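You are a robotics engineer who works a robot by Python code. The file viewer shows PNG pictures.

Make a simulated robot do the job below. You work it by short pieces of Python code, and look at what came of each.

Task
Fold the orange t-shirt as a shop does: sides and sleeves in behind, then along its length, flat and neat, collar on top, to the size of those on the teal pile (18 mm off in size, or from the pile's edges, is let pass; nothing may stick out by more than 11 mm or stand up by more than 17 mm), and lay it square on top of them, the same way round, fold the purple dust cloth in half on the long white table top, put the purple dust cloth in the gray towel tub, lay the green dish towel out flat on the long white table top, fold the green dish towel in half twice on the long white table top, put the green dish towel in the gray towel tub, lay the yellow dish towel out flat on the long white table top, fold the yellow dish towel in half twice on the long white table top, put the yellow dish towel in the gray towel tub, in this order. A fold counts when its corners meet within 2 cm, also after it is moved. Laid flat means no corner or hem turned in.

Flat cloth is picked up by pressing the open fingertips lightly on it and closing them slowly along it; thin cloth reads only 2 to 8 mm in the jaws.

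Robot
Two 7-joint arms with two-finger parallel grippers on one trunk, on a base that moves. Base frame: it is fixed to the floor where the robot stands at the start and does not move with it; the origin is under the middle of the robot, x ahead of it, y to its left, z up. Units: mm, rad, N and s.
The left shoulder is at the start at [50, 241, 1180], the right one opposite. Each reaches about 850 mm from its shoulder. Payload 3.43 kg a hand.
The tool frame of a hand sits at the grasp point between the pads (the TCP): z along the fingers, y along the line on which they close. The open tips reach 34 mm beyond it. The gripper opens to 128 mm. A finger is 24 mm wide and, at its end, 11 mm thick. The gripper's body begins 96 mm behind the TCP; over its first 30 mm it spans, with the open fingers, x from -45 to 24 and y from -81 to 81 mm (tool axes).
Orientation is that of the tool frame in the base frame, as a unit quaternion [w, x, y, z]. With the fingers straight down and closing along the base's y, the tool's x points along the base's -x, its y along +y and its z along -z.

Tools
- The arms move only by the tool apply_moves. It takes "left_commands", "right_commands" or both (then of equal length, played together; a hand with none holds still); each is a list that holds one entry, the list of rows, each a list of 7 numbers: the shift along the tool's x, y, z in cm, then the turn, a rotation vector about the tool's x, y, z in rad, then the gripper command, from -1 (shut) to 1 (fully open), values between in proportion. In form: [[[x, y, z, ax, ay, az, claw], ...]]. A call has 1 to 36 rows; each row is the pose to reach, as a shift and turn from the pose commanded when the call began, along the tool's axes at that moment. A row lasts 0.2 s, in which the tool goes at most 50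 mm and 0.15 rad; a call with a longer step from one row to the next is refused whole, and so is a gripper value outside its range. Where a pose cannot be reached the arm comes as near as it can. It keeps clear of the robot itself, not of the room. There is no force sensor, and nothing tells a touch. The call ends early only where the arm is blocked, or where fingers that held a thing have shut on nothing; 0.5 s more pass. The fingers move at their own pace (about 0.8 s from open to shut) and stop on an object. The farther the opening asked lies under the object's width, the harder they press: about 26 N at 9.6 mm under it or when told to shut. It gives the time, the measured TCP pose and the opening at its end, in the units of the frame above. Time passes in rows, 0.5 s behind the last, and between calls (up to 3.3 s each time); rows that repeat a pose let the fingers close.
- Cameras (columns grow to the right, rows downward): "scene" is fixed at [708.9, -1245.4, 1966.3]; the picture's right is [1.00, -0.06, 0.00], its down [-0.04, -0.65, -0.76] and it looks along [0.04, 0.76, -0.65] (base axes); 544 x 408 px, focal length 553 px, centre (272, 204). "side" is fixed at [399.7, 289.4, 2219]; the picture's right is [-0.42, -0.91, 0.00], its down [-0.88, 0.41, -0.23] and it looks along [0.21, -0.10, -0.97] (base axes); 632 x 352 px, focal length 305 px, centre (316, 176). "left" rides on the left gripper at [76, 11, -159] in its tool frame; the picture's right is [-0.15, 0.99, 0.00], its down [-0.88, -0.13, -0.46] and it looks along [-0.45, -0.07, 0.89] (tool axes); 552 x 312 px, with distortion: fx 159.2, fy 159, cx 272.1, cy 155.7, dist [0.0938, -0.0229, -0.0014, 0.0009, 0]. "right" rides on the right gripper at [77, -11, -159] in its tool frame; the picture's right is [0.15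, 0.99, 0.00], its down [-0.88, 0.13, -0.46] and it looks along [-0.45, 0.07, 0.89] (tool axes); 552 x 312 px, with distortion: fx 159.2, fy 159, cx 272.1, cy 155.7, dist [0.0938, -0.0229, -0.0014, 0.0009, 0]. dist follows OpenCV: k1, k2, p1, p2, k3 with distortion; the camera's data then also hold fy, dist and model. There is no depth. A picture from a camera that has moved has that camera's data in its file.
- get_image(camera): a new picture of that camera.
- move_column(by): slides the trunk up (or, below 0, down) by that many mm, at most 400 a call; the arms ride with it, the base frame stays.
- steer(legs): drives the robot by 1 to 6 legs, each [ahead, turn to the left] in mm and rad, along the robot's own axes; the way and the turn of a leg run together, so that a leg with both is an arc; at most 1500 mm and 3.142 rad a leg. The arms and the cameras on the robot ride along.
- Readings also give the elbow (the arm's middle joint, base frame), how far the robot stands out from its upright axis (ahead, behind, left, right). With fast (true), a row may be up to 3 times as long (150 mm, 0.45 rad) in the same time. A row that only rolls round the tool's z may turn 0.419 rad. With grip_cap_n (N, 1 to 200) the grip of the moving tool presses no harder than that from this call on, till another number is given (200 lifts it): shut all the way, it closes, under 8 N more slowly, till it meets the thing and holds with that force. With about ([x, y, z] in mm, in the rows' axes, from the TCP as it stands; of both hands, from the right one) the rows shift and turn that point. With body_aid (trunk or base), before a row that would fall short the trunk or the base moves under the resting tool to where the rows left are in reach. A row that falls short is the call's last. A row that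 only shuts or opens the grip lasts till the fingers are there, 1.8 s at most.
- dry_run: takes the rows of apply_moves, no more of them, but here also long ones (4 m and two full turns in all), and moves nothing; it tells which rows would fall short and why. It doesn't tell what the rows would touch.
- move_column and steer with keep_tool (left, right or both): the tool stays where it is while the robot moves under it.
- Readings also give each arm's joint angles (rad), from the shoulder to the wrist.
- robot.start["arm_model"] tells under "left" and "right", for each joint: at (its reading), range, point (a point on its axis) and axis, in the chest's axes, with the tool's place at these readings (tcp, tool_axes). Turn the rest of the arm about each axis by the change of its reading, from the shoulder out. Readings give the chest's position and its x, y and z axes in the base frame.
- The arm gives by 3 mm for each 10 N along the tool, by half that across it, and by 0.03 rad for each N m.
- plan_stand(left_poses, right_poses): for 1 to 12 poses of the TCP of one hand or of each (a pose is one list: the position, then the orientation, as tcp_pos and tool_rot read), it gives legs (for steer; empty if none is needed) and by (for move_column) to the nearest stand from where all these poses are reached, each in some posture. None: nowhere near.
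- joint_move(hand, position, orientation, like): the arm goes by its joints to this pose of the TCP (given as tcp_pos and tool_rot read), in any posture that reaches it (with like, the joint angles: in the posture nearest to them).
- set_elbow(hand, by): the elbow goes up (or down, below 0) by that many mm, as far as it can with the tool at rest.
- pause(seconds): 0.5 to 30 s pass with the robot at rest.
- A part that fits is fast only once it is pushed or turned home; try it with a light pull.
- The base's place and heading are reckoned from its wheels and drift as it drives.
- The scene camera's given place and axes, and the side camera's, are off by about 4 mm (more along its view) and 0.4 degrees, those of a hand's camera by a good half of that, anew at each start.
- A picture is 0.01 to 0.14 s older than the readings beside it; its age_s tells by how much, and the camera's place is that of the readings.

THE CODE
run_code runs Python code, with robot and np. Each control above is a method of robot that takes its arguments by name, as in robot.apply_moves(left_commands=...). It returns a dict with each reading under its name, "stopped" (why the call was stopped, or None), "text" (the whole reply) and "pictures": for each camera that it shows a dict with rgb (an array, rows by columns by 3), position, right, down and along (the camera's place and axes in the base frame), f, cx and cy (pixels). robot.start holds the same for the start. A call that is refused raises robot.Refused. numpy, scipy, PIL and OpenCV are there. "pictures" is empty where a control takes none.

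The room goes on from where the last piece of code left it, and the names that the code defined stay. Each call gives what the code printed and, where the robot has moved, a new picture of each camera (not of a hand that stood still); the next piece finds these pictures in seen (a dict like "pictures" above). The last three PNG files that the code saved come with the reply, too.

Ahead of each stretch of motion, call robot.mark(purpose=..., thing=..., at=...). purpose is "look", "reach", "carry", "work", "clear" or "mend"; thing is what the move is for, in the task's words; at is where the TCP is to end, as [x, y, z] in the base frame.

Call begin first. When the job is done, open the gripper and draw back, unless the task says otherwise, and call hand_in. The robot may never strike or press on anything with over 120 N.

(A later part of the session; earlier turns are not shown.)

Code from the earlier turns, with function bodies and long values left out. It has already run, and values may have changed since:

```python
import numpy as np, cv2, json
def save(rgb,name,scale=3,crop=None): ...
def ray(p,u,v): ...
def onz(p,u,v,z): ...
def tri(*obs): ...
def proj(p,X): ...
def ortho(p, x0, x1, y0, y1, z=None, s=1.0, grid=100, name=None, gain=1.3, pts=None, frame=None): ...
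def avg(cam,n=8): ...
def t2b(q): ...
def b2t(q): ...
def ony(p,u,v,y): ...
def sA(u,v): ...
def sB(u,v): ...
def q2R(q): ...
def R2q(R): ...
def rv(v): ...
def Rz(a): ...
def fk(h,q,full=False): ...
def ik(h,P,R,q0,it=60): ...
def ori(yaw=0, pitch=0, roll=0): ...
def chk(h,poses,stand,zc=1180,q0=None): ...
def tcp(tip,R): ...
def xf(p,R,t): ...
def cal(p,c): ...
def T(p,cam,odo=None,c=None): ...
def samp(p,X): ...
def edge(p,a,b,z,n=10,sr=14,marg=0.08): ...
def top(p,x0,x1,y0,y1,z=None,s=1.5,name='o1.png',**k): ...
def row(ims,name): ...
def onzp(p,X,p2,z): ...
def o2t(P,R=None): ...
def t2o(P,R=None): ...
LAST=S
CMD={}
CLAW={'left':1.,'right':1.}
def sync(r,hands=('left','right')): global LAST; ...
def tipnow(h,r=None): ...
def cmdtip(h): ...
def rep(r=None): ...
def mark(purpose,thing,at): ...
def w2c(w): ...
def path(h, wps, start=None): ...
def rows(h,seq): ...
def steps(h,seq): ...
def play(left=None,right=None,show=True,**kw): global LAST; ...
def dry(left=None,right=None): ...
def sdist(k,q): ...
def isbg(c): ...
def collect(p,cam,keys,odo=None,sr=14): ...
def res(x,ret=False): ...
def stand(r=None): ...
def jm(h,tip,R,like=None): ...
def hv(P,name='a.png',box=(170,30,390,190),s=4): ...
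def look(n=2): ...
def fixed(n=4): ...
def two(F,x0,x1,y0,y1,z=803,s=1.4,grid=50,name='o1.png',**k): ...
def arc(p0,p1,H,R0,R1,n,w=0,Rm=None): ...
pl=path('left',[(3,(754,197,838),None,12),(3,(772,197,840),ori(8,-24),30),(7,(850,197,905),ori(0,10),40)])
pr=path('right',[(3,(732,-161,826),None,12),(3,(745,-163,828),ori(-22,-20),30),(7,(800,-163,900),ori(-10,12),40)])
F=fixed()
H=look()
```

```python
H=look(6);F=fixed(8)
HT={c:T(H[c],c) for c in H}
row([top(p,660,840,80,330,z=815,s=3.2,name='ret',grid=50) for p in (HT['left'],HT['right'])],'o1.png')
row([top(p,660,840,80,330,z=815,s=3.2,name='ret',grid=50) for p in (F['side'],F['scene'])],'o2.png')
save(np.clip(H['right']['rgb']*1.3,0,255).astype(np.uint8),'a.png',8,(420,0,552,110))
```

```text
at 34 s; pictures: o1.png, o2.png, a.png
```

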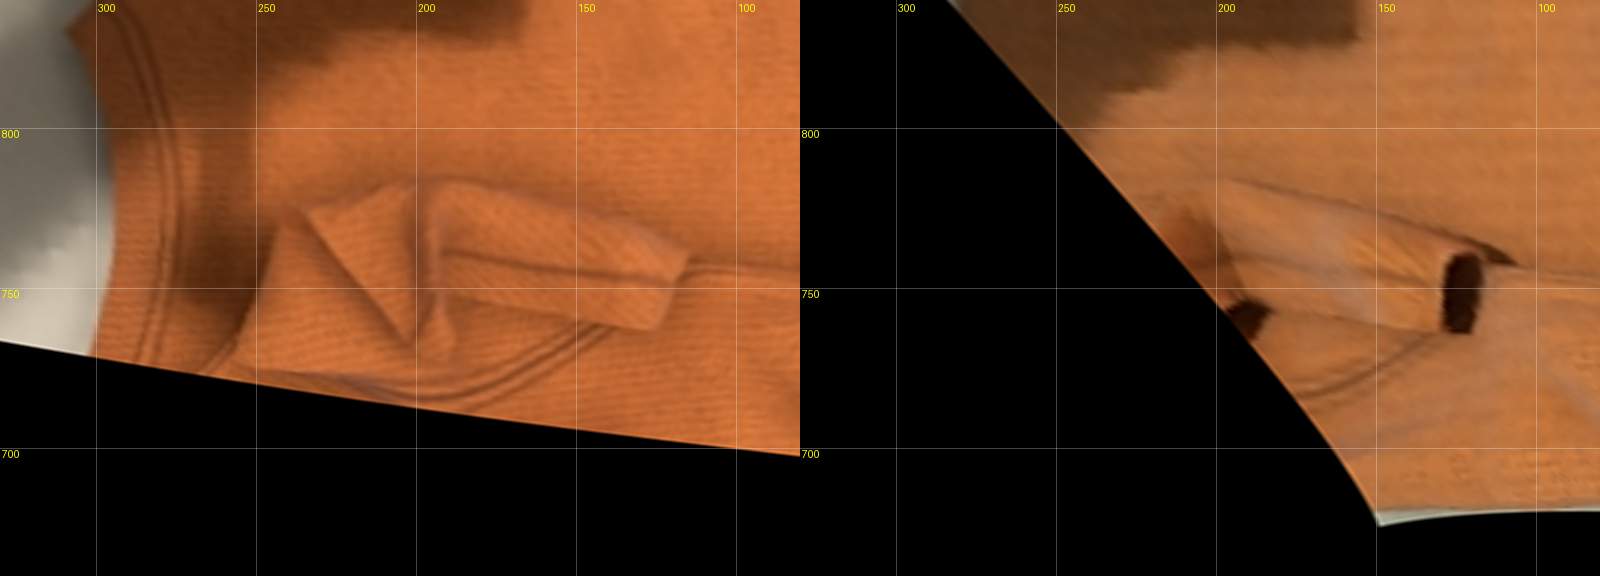

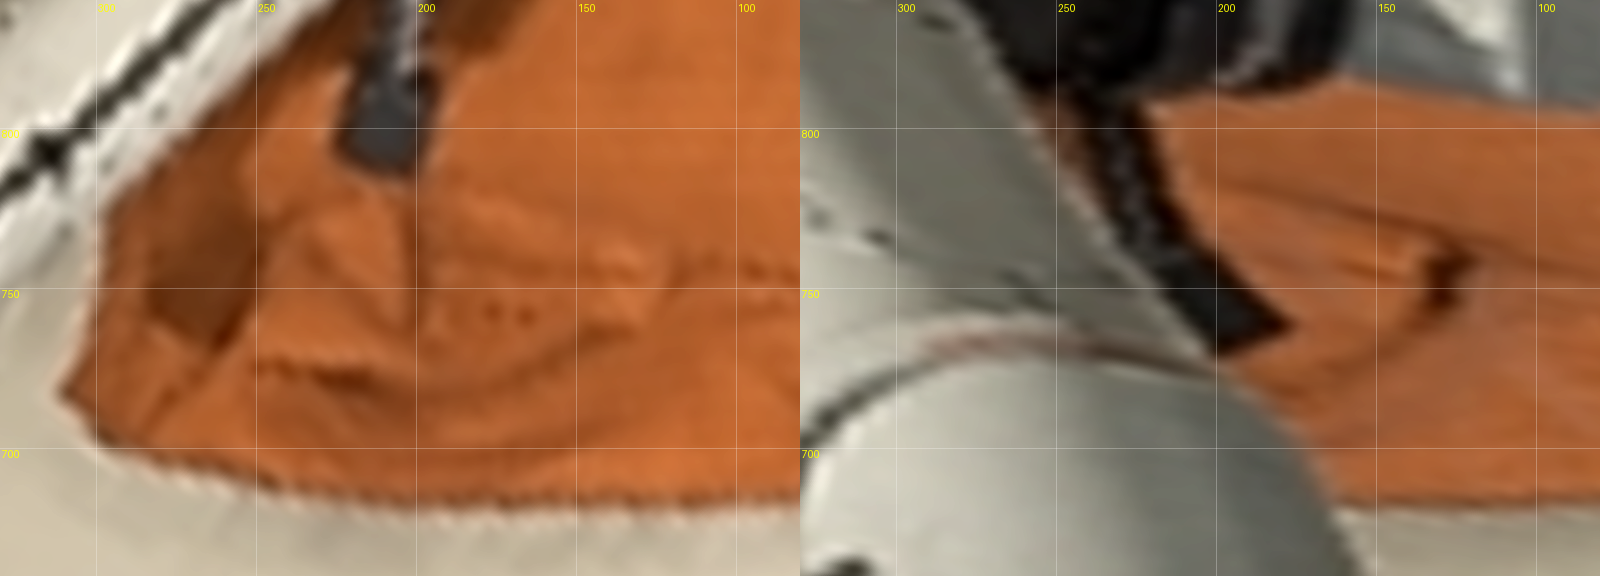

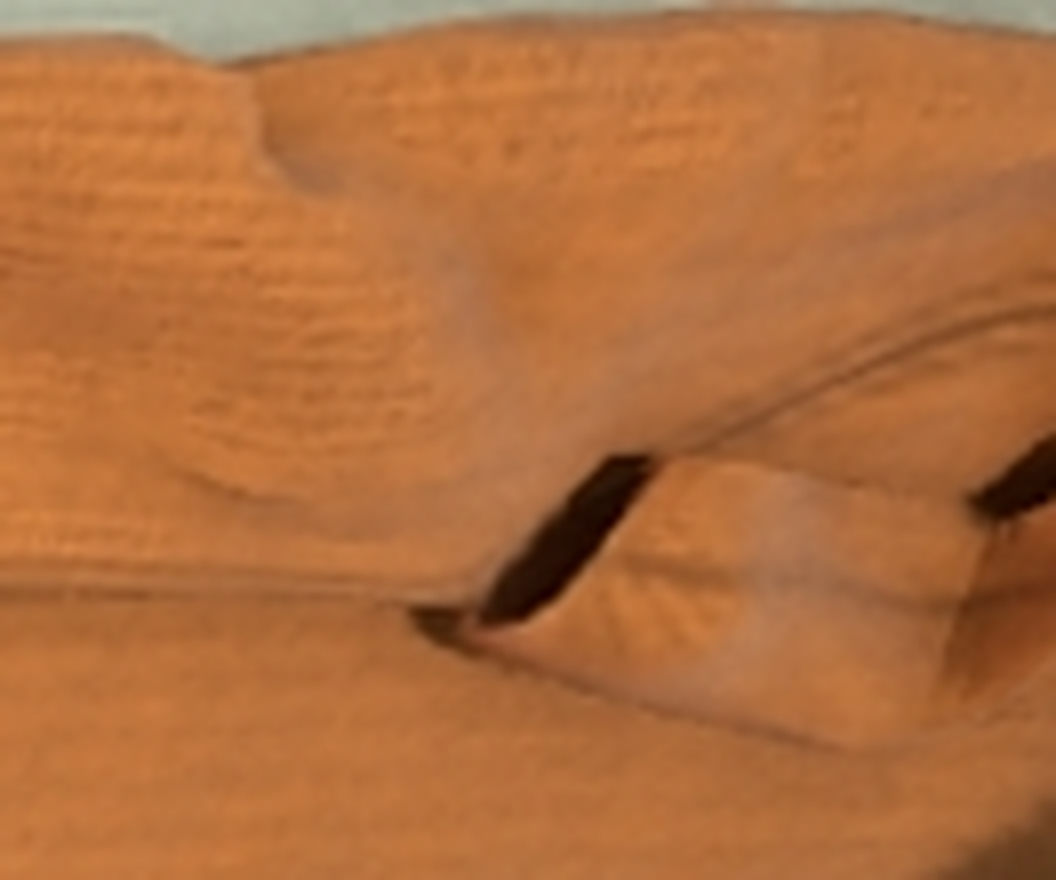

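```python
mark('work','orange t-shirt, slide nearer',(673,190,836))
R0_=ori(0,0)
pl=path('left',[(4,(812,190,840),R0_,100),(3,(804,190,801.3),R0_,100),(1,None,None,None),(4,(764,190,801.3),R0_,100)])
pr=path('right',[(4,(780,-100,840),R0_,100),(3,(774,-90,801.3),R0_,100),(1,None,None,None),(4,(734,-90,801.3),R0_,100)])
dry(pl,pr)
r=play(pl,pr)
F=fixed();two(F,560,1100,-230,370)
```

```text
left steps (np.float64(24.0), 0.06) right steps (np.float64(29.0), 0.094) every row is in reach
t 37.2 stopped None | base [227.   9.] -6.4 chest z 1183.7
  left tip [764.5 189.8 803.4] err [ 0.5 -0.2  2.1] w 99.8 q [ 1.64  0.67 -2.04  1.49  1.66 -1.15  0.9 ] elb [ 576.  391. 1193.]
  right tip [733.8 -90.6 802.9] err [-0.2 -0.6  1.6] w 100.3 q [ 1.55  0.18 -1.91  1.25 -1.48  1.23 -2.19] elb [ 551. -309. 1170.]
at 37 s; pictures: scene, right, left, side, o1.png
```

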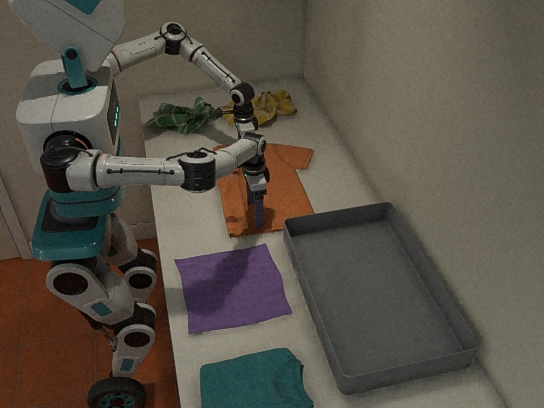

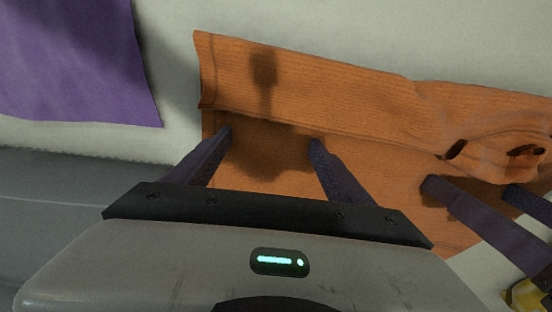

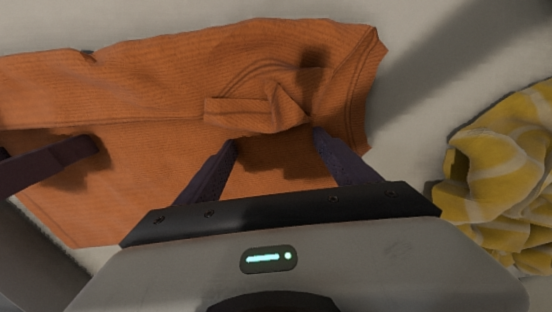

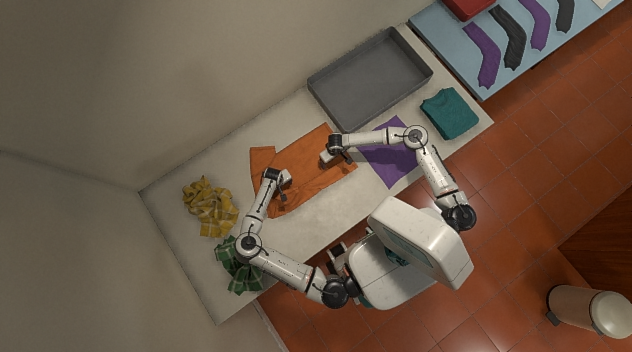

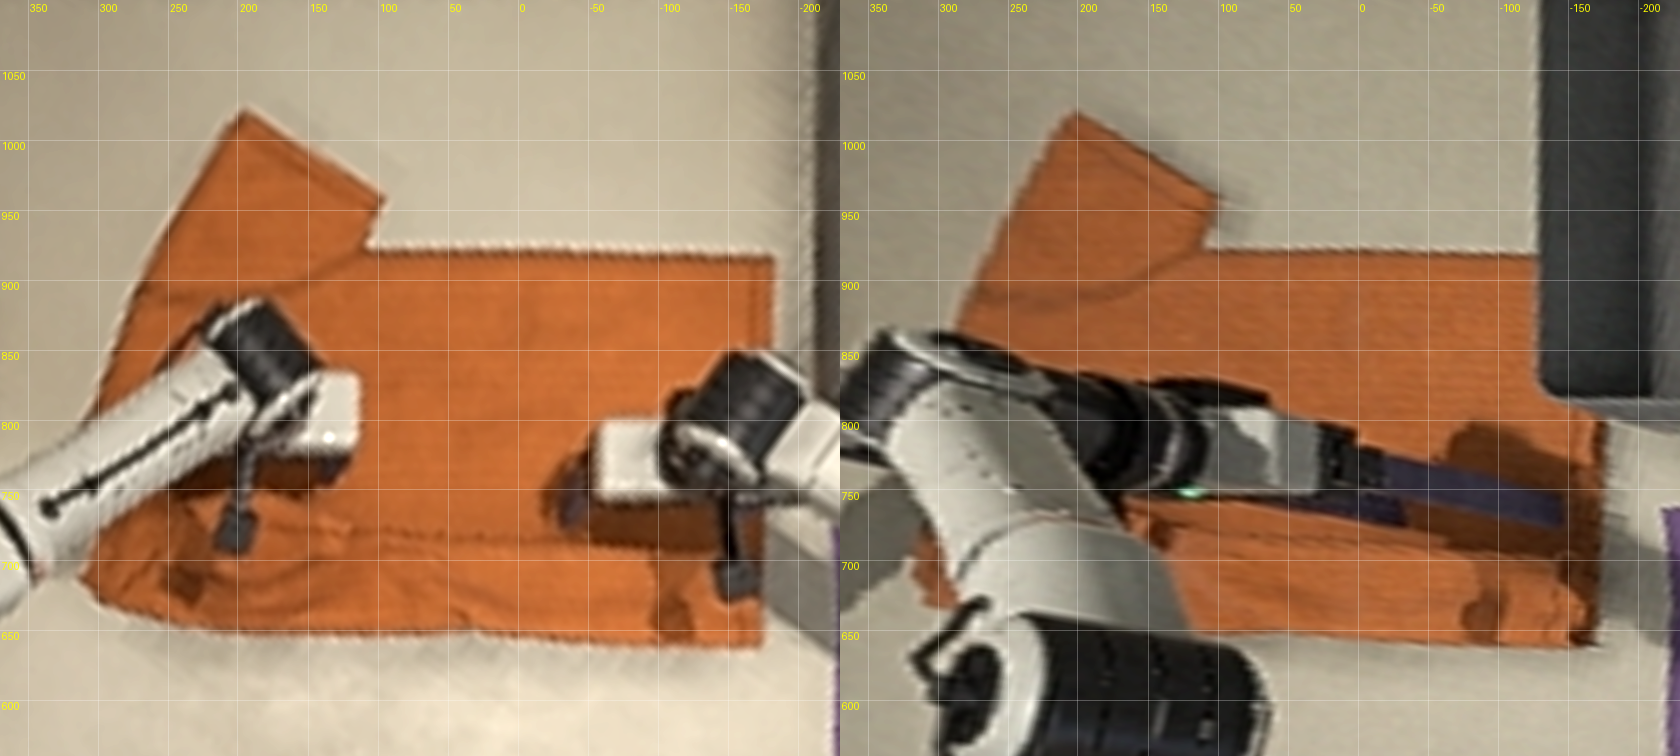

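```python
pl=path('left',[(9,(674,190,801.6),R0_,100)])+path('left',[(2,(676,191,830),R0_,90),(5,(660,195,880),ori(0,25),40)],start=(np.array([674,190,801.6]),R0_,100))
pr=path('right',[(9,(644,-90,801.6),R0_,100)])+path('right',[(2,(646,-92,830),R0_,90),(5,(720,-140,870),ori(-15,5),40)],start=(np.array([644,-90,801.6]),R0_,100))
dry(pl,pr)
r=play(pl,pr)
F=fixed();H=look(4);HT={c:T(H[c],c) for c in H}
two(F,480,980,-230,370)
row([top(p,520,720,60,330,z=815,s=3,name='ret',grid=50) for p in (HT['left'],HT['right'])],'o2.png')
```

```text
left steps (np.float64(17.2), 0.129) right steps (np.float64(26.4), 0.082) every row is in reach
t 41.2 stopped None | base [227.   9.] -6.4 chest z 1180.7
  left tip [660.  195.  881.2] err [ 0.  -0.   1.2] w 40.2 q [ 1.88  1.02 -2.15  2.42  0.97 -1.24  1.65] elb [ 503.  477. 1224.]
  right tip [ 720.5 -140.3  870.7] err [ 0.5 -0.3  0.7] w 39.6 q [ 1.73  0.38 -1.91  1.55 -1.5   1.27 -1.84] elb [ 527. -367. 1219.]
at 41 s; pictures: scene, right, left, side, o1.png, o2.png
```

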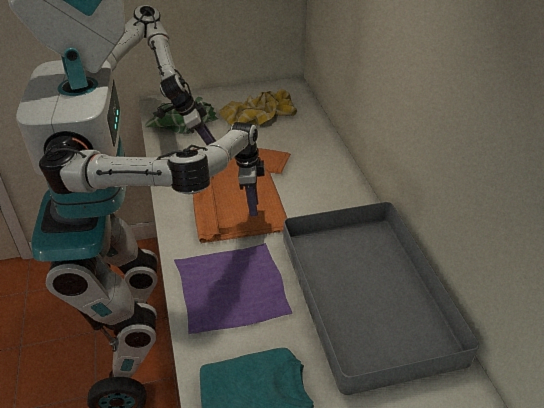

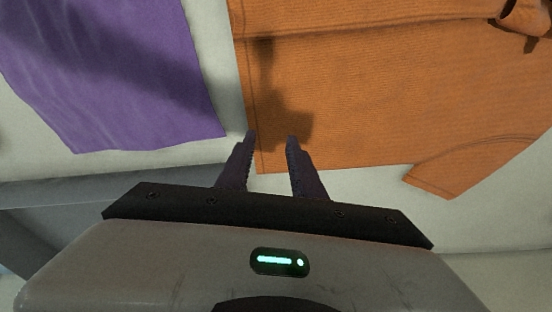

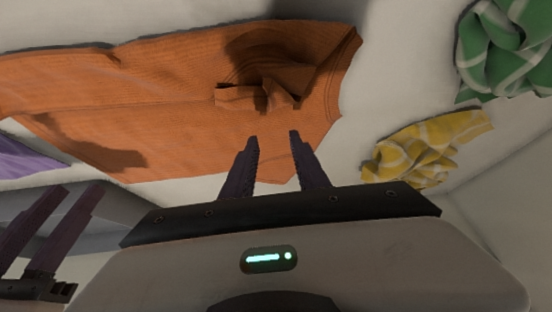

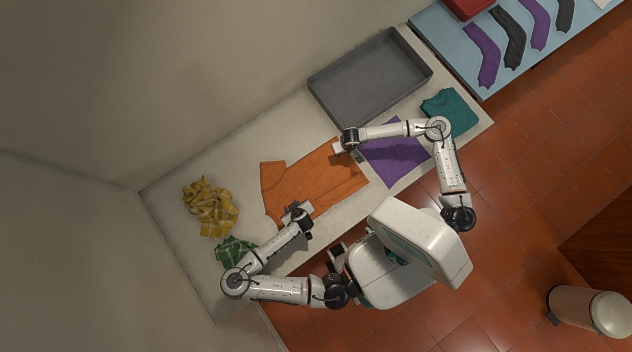

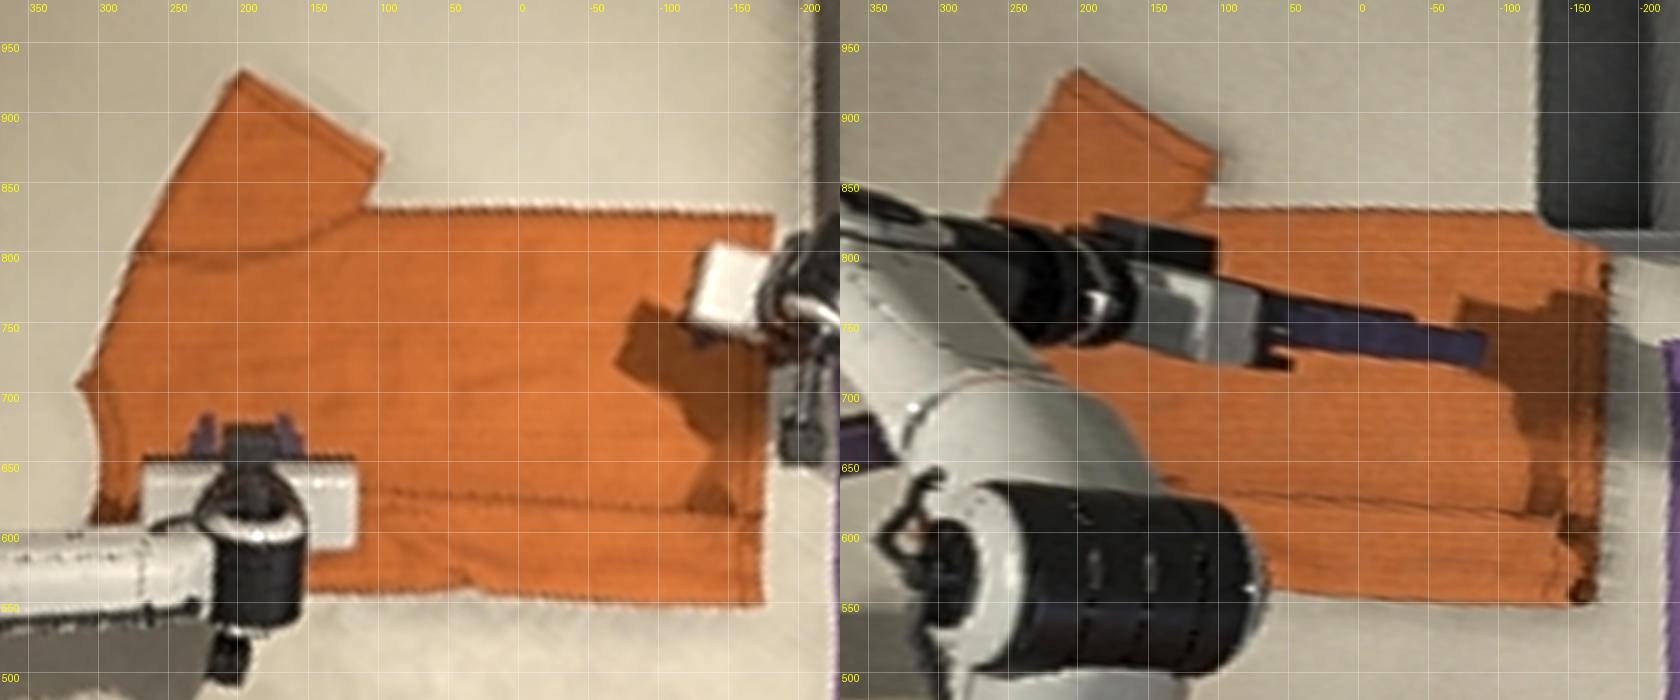

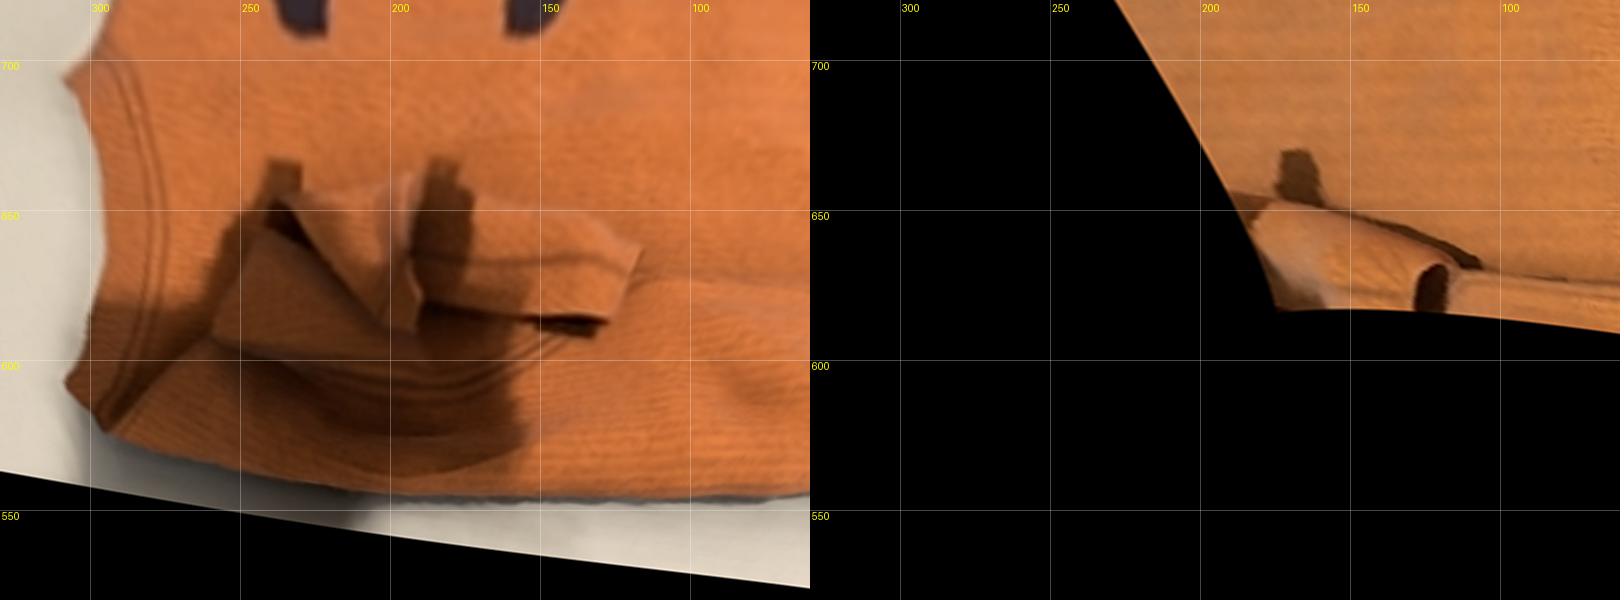

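```python
mark('mend','orange t-shirt near sleeve',(602,198,847))
Ra=ori(0,45)
pl=path('left',[(4,(628,198,850),Ra,32),(3,(625,198,823),Ra,32),(4,None,None,0),(2,None,None,0)])
pl2=path('left',[(5,(630,198,858),ori(0,18),0),(5,(655,198,862),ori(0,-14),0),(5,(678,198,846),ori(0,-42),0)],start=(np.array([625,198,823.]),Ra,0))
dry(pl+pl2)
r=play(pl)
hv({'left':avg('left',2)},box=(150,30,400,190),s=4)
```

```text
left steps (np.float64(18.8), 0.13) left hand would fall short: row 2, 3, 4, 5, 6, 7, 8, 9, 10, 11, 12, 13, 14, 15, 16 (row 2: joint 4 at its end (1 is at the shoulder); short by 11.0 mm and 0.07 rad; another posture of the arm reaches the last pose; with body_aid the robot looks for a place from which the rows are in reach)
t 42.2 stopped None | base [227.   9.] -6.4 chest z 1179.6
  left tip [652.3 195.6 874.1] err [27.3 -2.4 51.1] w 37.2 q [ 1.84  1.02 -2.21  2.51  0.75 -1.29  1.79] elb [ 505.  476. 1215.]
  right tip [ 720.2 -139.9  870.7] err [0.2 0.1 0.7] w 39.6 q [ 1.73  0.38 -1.91  1.55 -1.5   1.27 -1.84] elb [ 527. -367. 1219.]
at 42 s; pictures: scene, left, side, a.png
```

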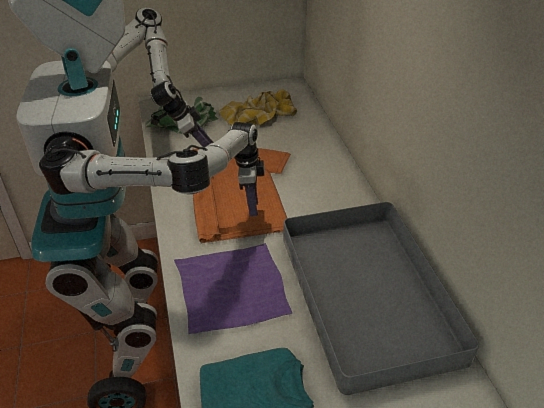

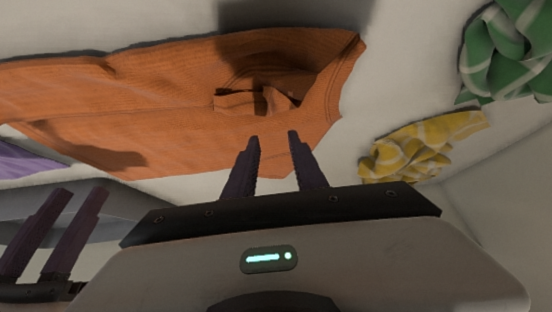

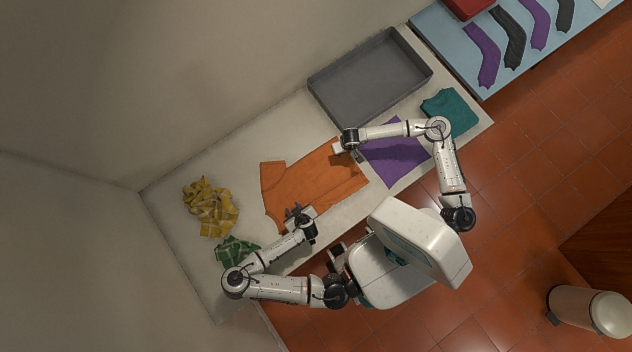

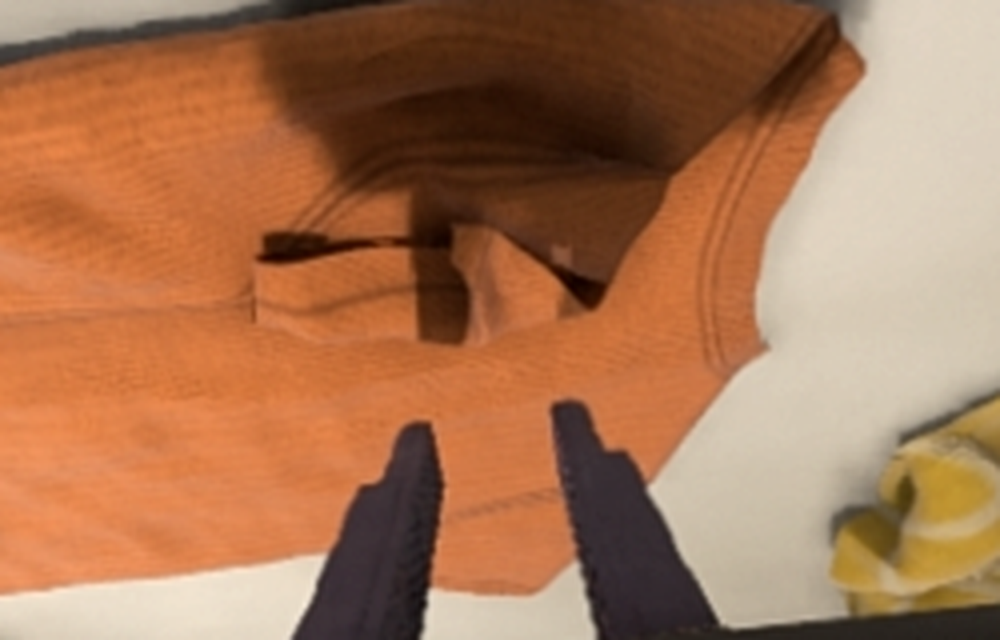

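```python
print(LAST['text'][:400])
def dry(left=None,right=None,q=False):
    sq={h:s for h,s in(('left',left),('right',right)) if s};n=max(len(s) for s in sq.values())
    k=int(np.ceil(n/36));a={}
    for h,s in sq.items():
        if not q: print(h,'steps',steps(h,s),end=' ')
        s=s+[s[-1]]*(n-len(s));a[h+'_commands']=[rows(h,s[::-1][::k][::-1])]
    t=robot.dry_run(**a)['text'];ok='every row is in reach' in t and 'short' not in t
    if not(q and ok): print(t)
    return ok
def play(left=None,right=None,show=True,check=True,**kw):
    global LAST
    sq={h:s for h,s in(('left',left),('right',right)) if s}
    n=max(len(s) for s in sq.values())
    for h in sq:
        sq[h]=sq[h]+[sq[h][-1]]*(n-len(sq[h]));st=steps(h,sq[h])
        assert kw.get('fast') or (st[0]<=50 and st[1]<=0.15) or kw.get('_ok'),(h,st)
    kw.pop('_ok',None)
    if check: assert dry(sq.get('left'),sq.get('right'),q=True),'out of reach'
    for i in range(0,n,36):
        r=robot.apply_moves(**{h+'_commands':[rows(h,s[i:i+36])] for h,s in sq.items()},**kw);LAST=r
        for h,s in sq.items():
            p,R,w=s[i:i+36][-1];CMD[h]=t2o(p-34*R[:,2],R);CLAW[h]=w2c(w)
        extra=[l for l in r['text'].split('\n') if l.split(':')[0] not in r]
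        if extra: print('NOTE',extra)
        if r['stopped'] or max(np.linalg.norm(tipnow(h,r)-cmdtip(h)[0]) for h in sq)>12:
            print('STOPPED');rep(r);sync(r,sq.keys())
            raise RuntimeError('stopped')
    if show: rep(r)
    return r
def col(by,**k):
    r=robot.move_column(by=by,**k);sync(r);rep(r);return r
sync(LAST,['left']);CLAW['left']=w2c(37)
st,zc=stand()
chk('left',[(tcp(p,R),R) for p,R in [((628,198,850),ori(0,40)),((625,198,823),Ra),((678,198,846),ori(0,-42)),((912,197,803),ori(0,10))]],st,zc+35,q0=LAST['left_joint angles'])
r=col(35)
pl=path('left',[(4,(634,198,852),ori(0,41),32),(3,(625,198,823),Ra,32),(4,None,None,0),(2,None,None,0)])
assert dry(pl+pl2)
r=play(pl)
hv({'left':avg('left',2)},box=(150,30,400,190),s=4)
```

```text
t: 42.2
left_tcp_pos: [587.9, 311.0, 903.3]
left_tool_rot: [0.264, -0.091, 0.96, 0.025]
left_gripper_width: 37.2
left_joint angles: [1.84, 1.016, -2.213, 2.51, 0.752, -1.286, 1.787]
left_elbow: [408.0, 562.0, 1215.0]
left hand out of reach, approached as far as the arm can: row 2 (row 2: joint 4 at its end (1 is at the shoulder); short by 11.0 mm and 0.07 rad)
right_tcp_pos: [731.9, -2.2, 904.6]
r
left [606. 198. 876.] err 13.4 0.03 q [ 1.38  0.99 -2.22  2.49  0.14 -1.46  1.97] elb [ 507.  472. 1169.]
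left [601. 198. 847.] err 0.1 0.0 q [ 1.23  0.94 -2.26  2.45 -0.1  -1.52  2.05] elb [ 509.  462. 1137.]
left [701. 198. 871.] err 0.2 0.0 q [ 1.44  0.36 -2.04  0.75  2.19 -1.8   0.43] elb [ 604.  303. 1168.]
left [906. 197. 836.] err 0.1 0.0 q [ 1.5   0.35 -2.09  0.75  1.85 -1.    0.49] elb [ 606.  300. 1183.]
t 43.3 stopped None | base [227.   9.] -6.4 chest z 1213.8
  left tip [652.6 195.2 908.8] err [0. 0. 0.] w 37.2 q [ 1.86  1.01 -2.22  2.51  0.76 -1.28  1.8 ] elb [ 506.  475. 1252.]
  right tip [ 720.1 -140.2  904.9] err [0. 0. 0.] w 39.6 q [ 1.74  0.38 -1.93  1.56 -1.49  1.26 -1.84] elb [ 527. -367. 1257.]
left steps (np.float64(21.5), 0.13) left hand would fall short: row 1, 2, 3, 4, 5, 6 (row 1: joint 4 at its end (1 is at the shoulder); short by 4.0 mm and 0.017 rad; another posture of the arm reaches the last pose; with body_aid the robot looks for a place from which the rows are in reach)
Traceback (most recent call last):
  File "code24", line 39, in <module>
    assert dry(pl+pl2)
           ~~~^^^^^^^^
AssertionError
at 43 s; pictures: scene, right, left, side
```

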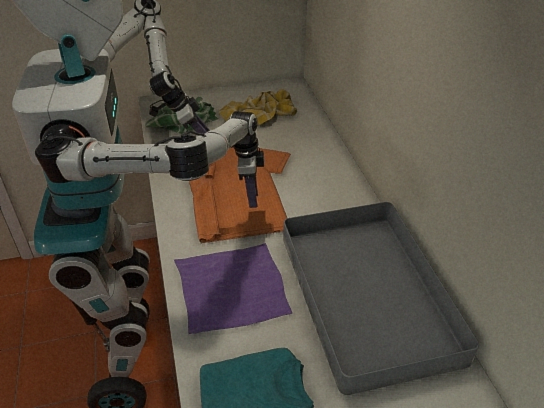

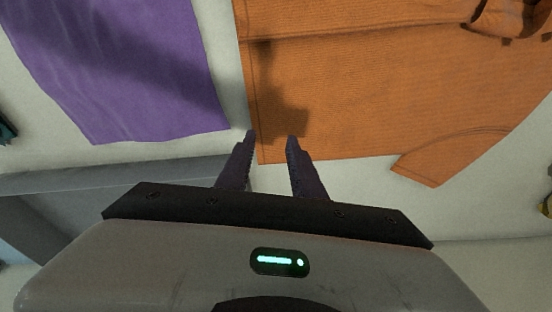

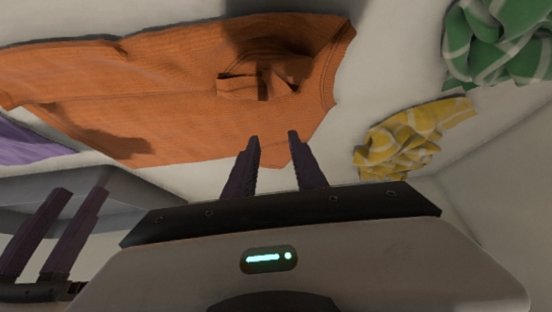

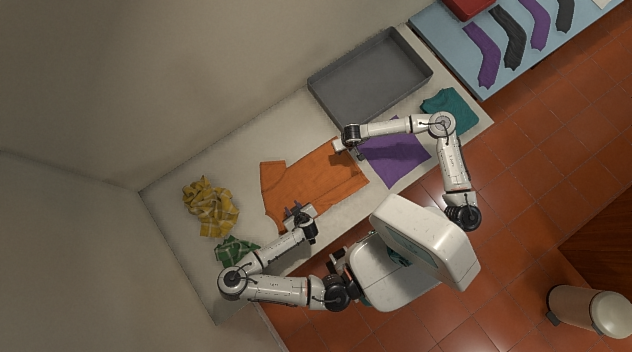

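```python
Ra=ori(0,42)
pl=path('left',[(4,(638,198,856),ori(0,31),32),(3,(625,198,823),Ra,32),(4,None,None,0),(2,None,None,0)])
pl2=path('left',[(5,(632,198,856),ori(0,15),0),(5,(655,198,862),ori(0,-14),0),(5,(678,198,846),ori(0,-42),0)],start=(np.array([625,198,823.]),Ra,0))
assert dry(pl+pl2)
r=play(pl)
hv({'left':avg('left',2)},box=(150,30,400,190),s=4)
```

```text
left steps (np.float64(18.1), 0.129) every row is in reach
t 52.4 stopped None | base [227.   9.] -6.4 chest z 1214.3
  left tip [625.1 199.2 823.5] err [0.1 1.2 0.5] w 3.6 q [ 1.21  0.99 -2.17  2.46 -0.02 -1.48  1.97] elb [ 498.  471. 1138.]
  right tip [ 720.2 -140.3  905.2] err [ 0.1 -0.1  0.3] w 39.6 q [ 1.74  0.38 -1.93  1.56 -1.49  1.26 -1.84] elb [ 527. -367. 1257.]
at 52 s; pictures: scene, left, side, a.png
```

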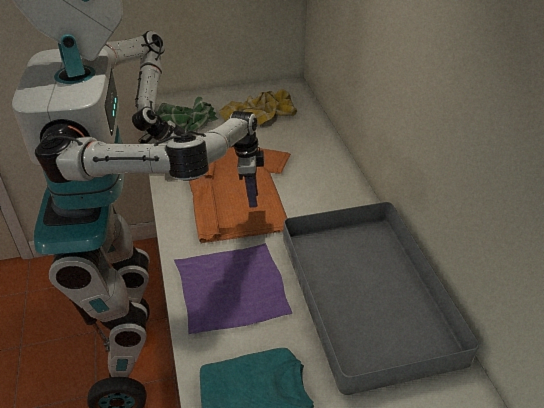

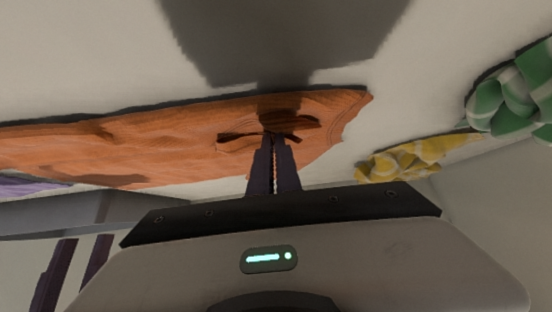

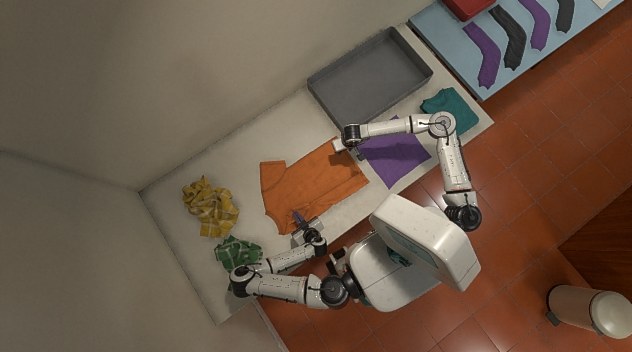

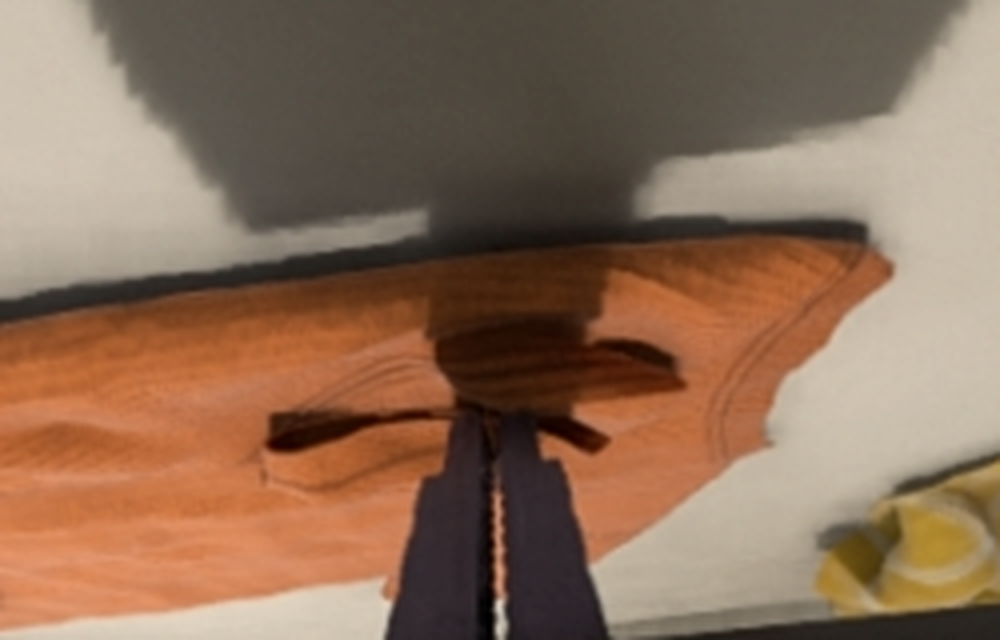

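```python
mark('mend','orange t-shirt near sleeve',(701,198,871))
r=play(pl2)
F=fixed();H=look(3);HT={c:T(H[c],c) for c in H}
row([top(p,520,780,40,330,z=812,s=2,name='ret',grid=50) for p in (HT['left'],HT['right'],F['side'])],'o2.png')
```

```text
t 55.9 stopped None | base [227.   9.] -6.4 chest z 1215.8
  left tip [677.1 198.9 846.2] err [-0.9  0.9  0.2] w 3.6 q [ 1.38  0.4  -1.85  0.77  2.02 -1.86  0.47] elb [ 600.  310. 1154.]
  right tip [ 720.2 -140.1  905.4] err [0.  0.1 0.5] w 39.6 q [ 1.74  0.38 -1.93  1.56 -1.49  1.25 -1.84] elb [ 527. -366. 1258.]
at 56 s; pictures: scene, left, side, o2.png
```

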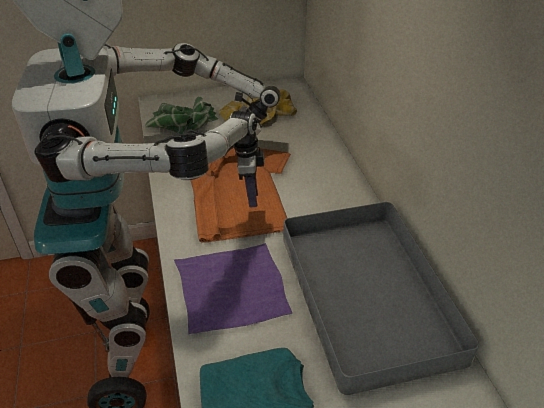

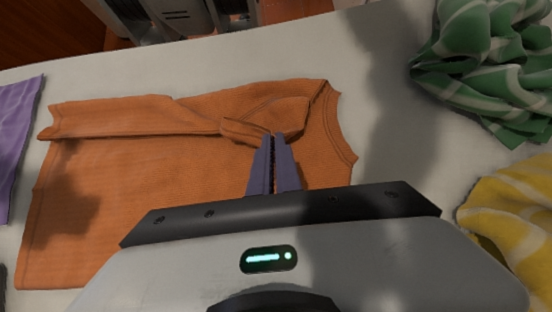

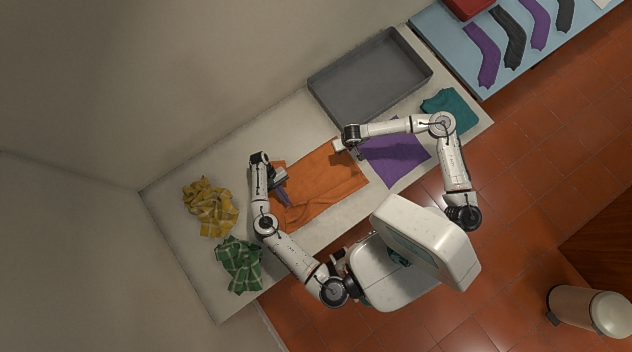

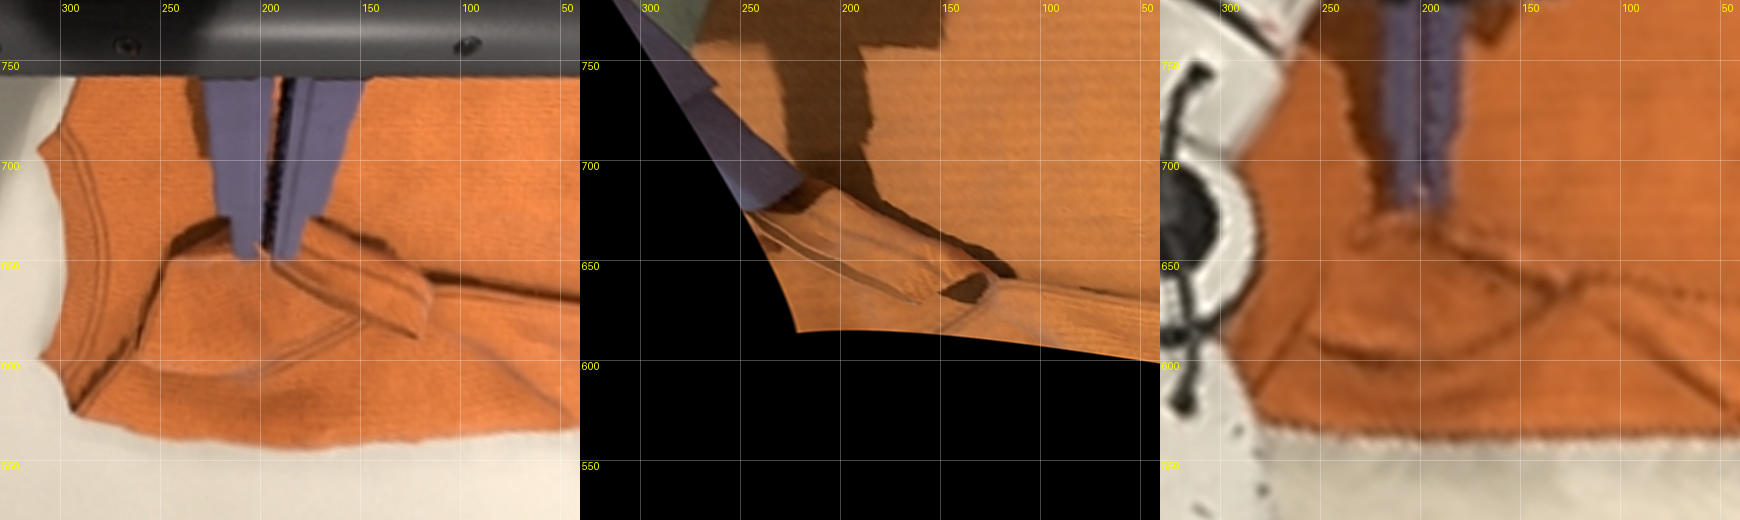

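```python
mark('clear','orange t-shirt near sleeve',(790,197,915))
pl=path('left',[(3,(686,194,832),ori(8,-40),0),(2,(690,194,830),ori(8,-39),14),(2,(706,195,829),ori(6,-34),30),(7,(790,197,885),ori(0,2),30)])
r=play(pl)
F=fixed();H=look(3);HT={c:T(H[c],c) for c in H}
row([top(p,520,780,40,330,z=812,s=2,name='ret',grid=50) for p in (HT['left'],HT['right'],F['side'])],'o2.png')
```

```text
t 59.2 stopped None | base [227.   9.] -6.4 chest z 1213.9
  left tip [789.3 197.2 886.1] err [-0.7  0.2  1.1] w 30.1 q [ 1.66  0.71 -1.89  1.46  1.64 -1.3   0.85] elb [ 570.  400. 1229.]
  right tip [ 720.1 -140.2  905.3] err [0.  0.  0.4] w 39.6 q [ 1.74  0.38 -1.93  1.56 -1.49  1.26 -1.84] elb [ 527. -367. 1257.]
at 59 s; pictures: scene, left, side, o2.png
```

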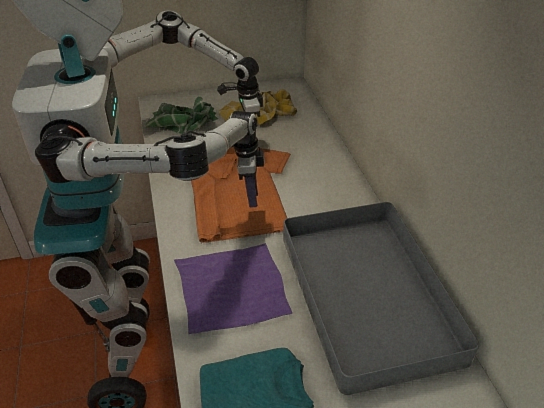

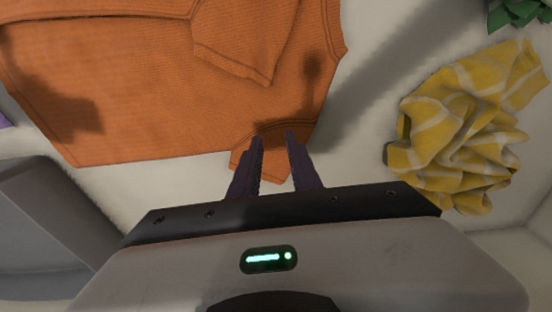

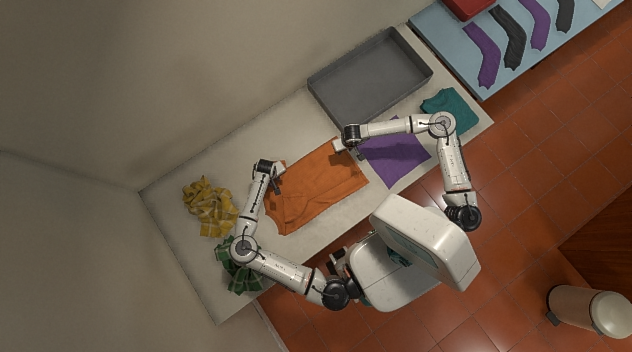

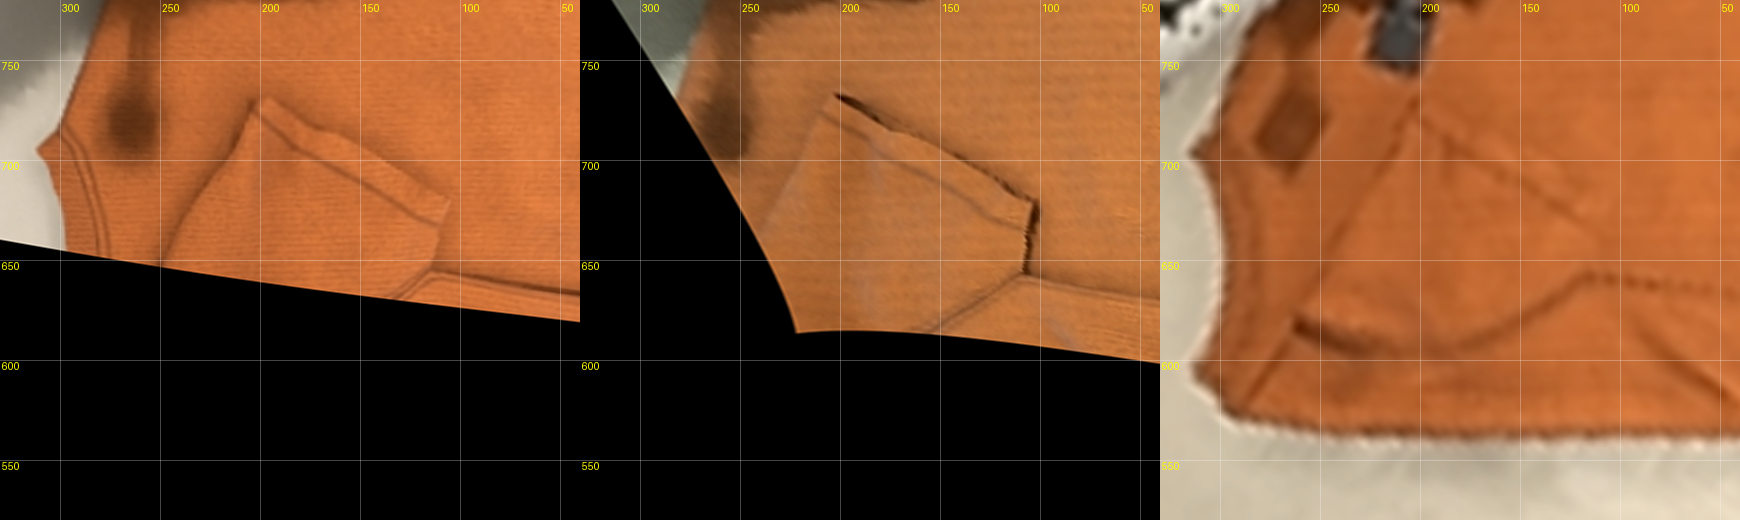

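```python
row([top(p,760,980,50,290,z=803,s=2.5,name='ret',grid=50) for p in (HT['left'],F['side'])]+[top(HT['right'],760,980,-260,-100,z=803,s=2.5,name='ret',grid=50)],'o2.png')
nrm=np.array([0.846,-0.533]);hp=np.array([909,162.])
gL=hp-21*nrm; gR=np.array([810,-165.])
RL=ori(-122,-15);RR=ori(-45,8)
pl=path('left',[(13,(*(gL+[-6,2]),832),ori(-108,-14),30),(3,(*gL,815),RL,30)]);pr=path('right',[(13,(*(gR+[-6,6]),832),ori(-42,8),36),(3,(*gR,815),RR,36)])
gL2=gL-15*nrm
pl2=arc((*gL2,805),(660,181,824),95,RL,ori(-57,0,20),20);pr2=arc((*gR,805),(672,-163,826),50,RR,ori(28,32),20)
print(dry(pl+pl2,pr+pr2))
```

```text
left steps (np.float64(19.2), 0.198) right steps (np.float64(13.0), 0.111) every row is in reach
True
at 59 s; pictures: scene, side, o2.png
```

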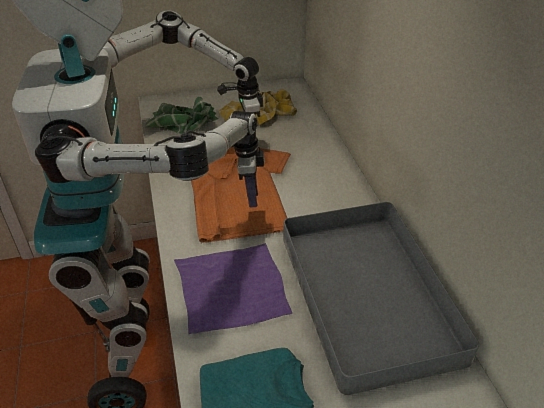

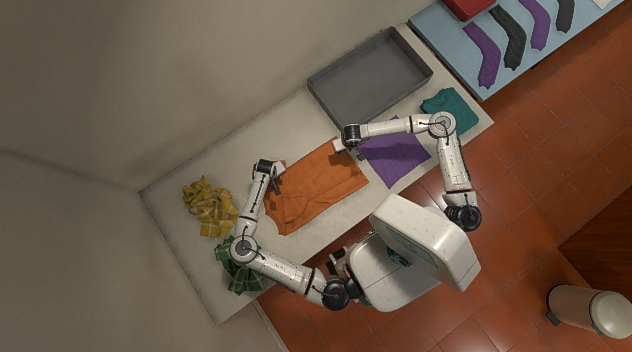

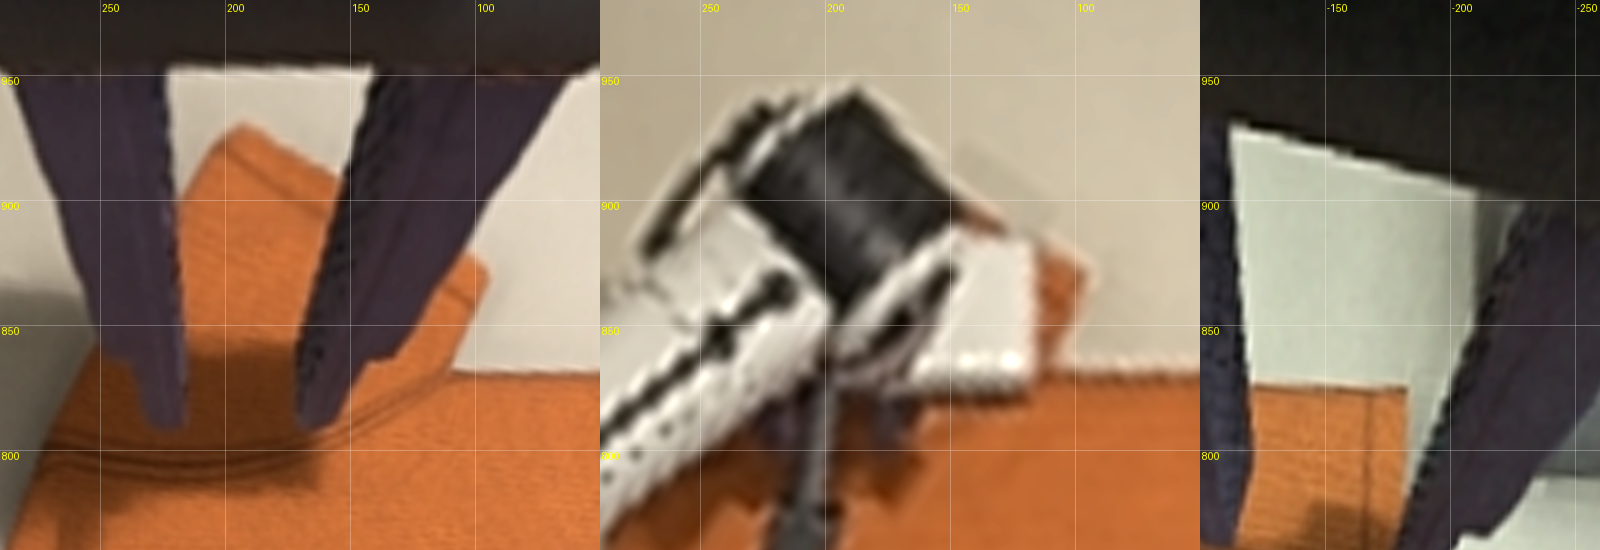

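```python
hp=np.array([911,158.]);gL=hp-21*nrm; gR=np.array([808,-166.]);gL2=gL-15*nrm
mark('reach','orange t-shirt far sleeve and hem',(*gL,836))
pl=path('left',[(17,(*(gL+[-6,2]),828),ori(-114,-15),30),(4,(*gL,802.8),RL,30)]);pr=path('right',[(17,(*(gR+[-5,5]),828),ori(-43,8),36),(4,(*gR,801.6),RR,36)])
r=play(pl,pr)
hv(look(),box=(190,70,360,190),s=4)
```

```text
Traceback (most recent call last):
  File "code29", line 5, in <module>
    r=play(pl,pr)
  File "code24", line 18, in play
    assert kw.get('fast') or (st[0]<=50 and st[1]<=0.15) or kw.get('_ok'),(h,st)
           ^^^^^^^^^^^^^^^^^^^^^^^^^^^^^^^^^^^^^^^^^^^^^^^^^^^^^^^^^^^^^^
AssertionError: ('left', (np.float64(9.3), 0.165))
at 59 s; pictures: none, as the robot has not moved
```

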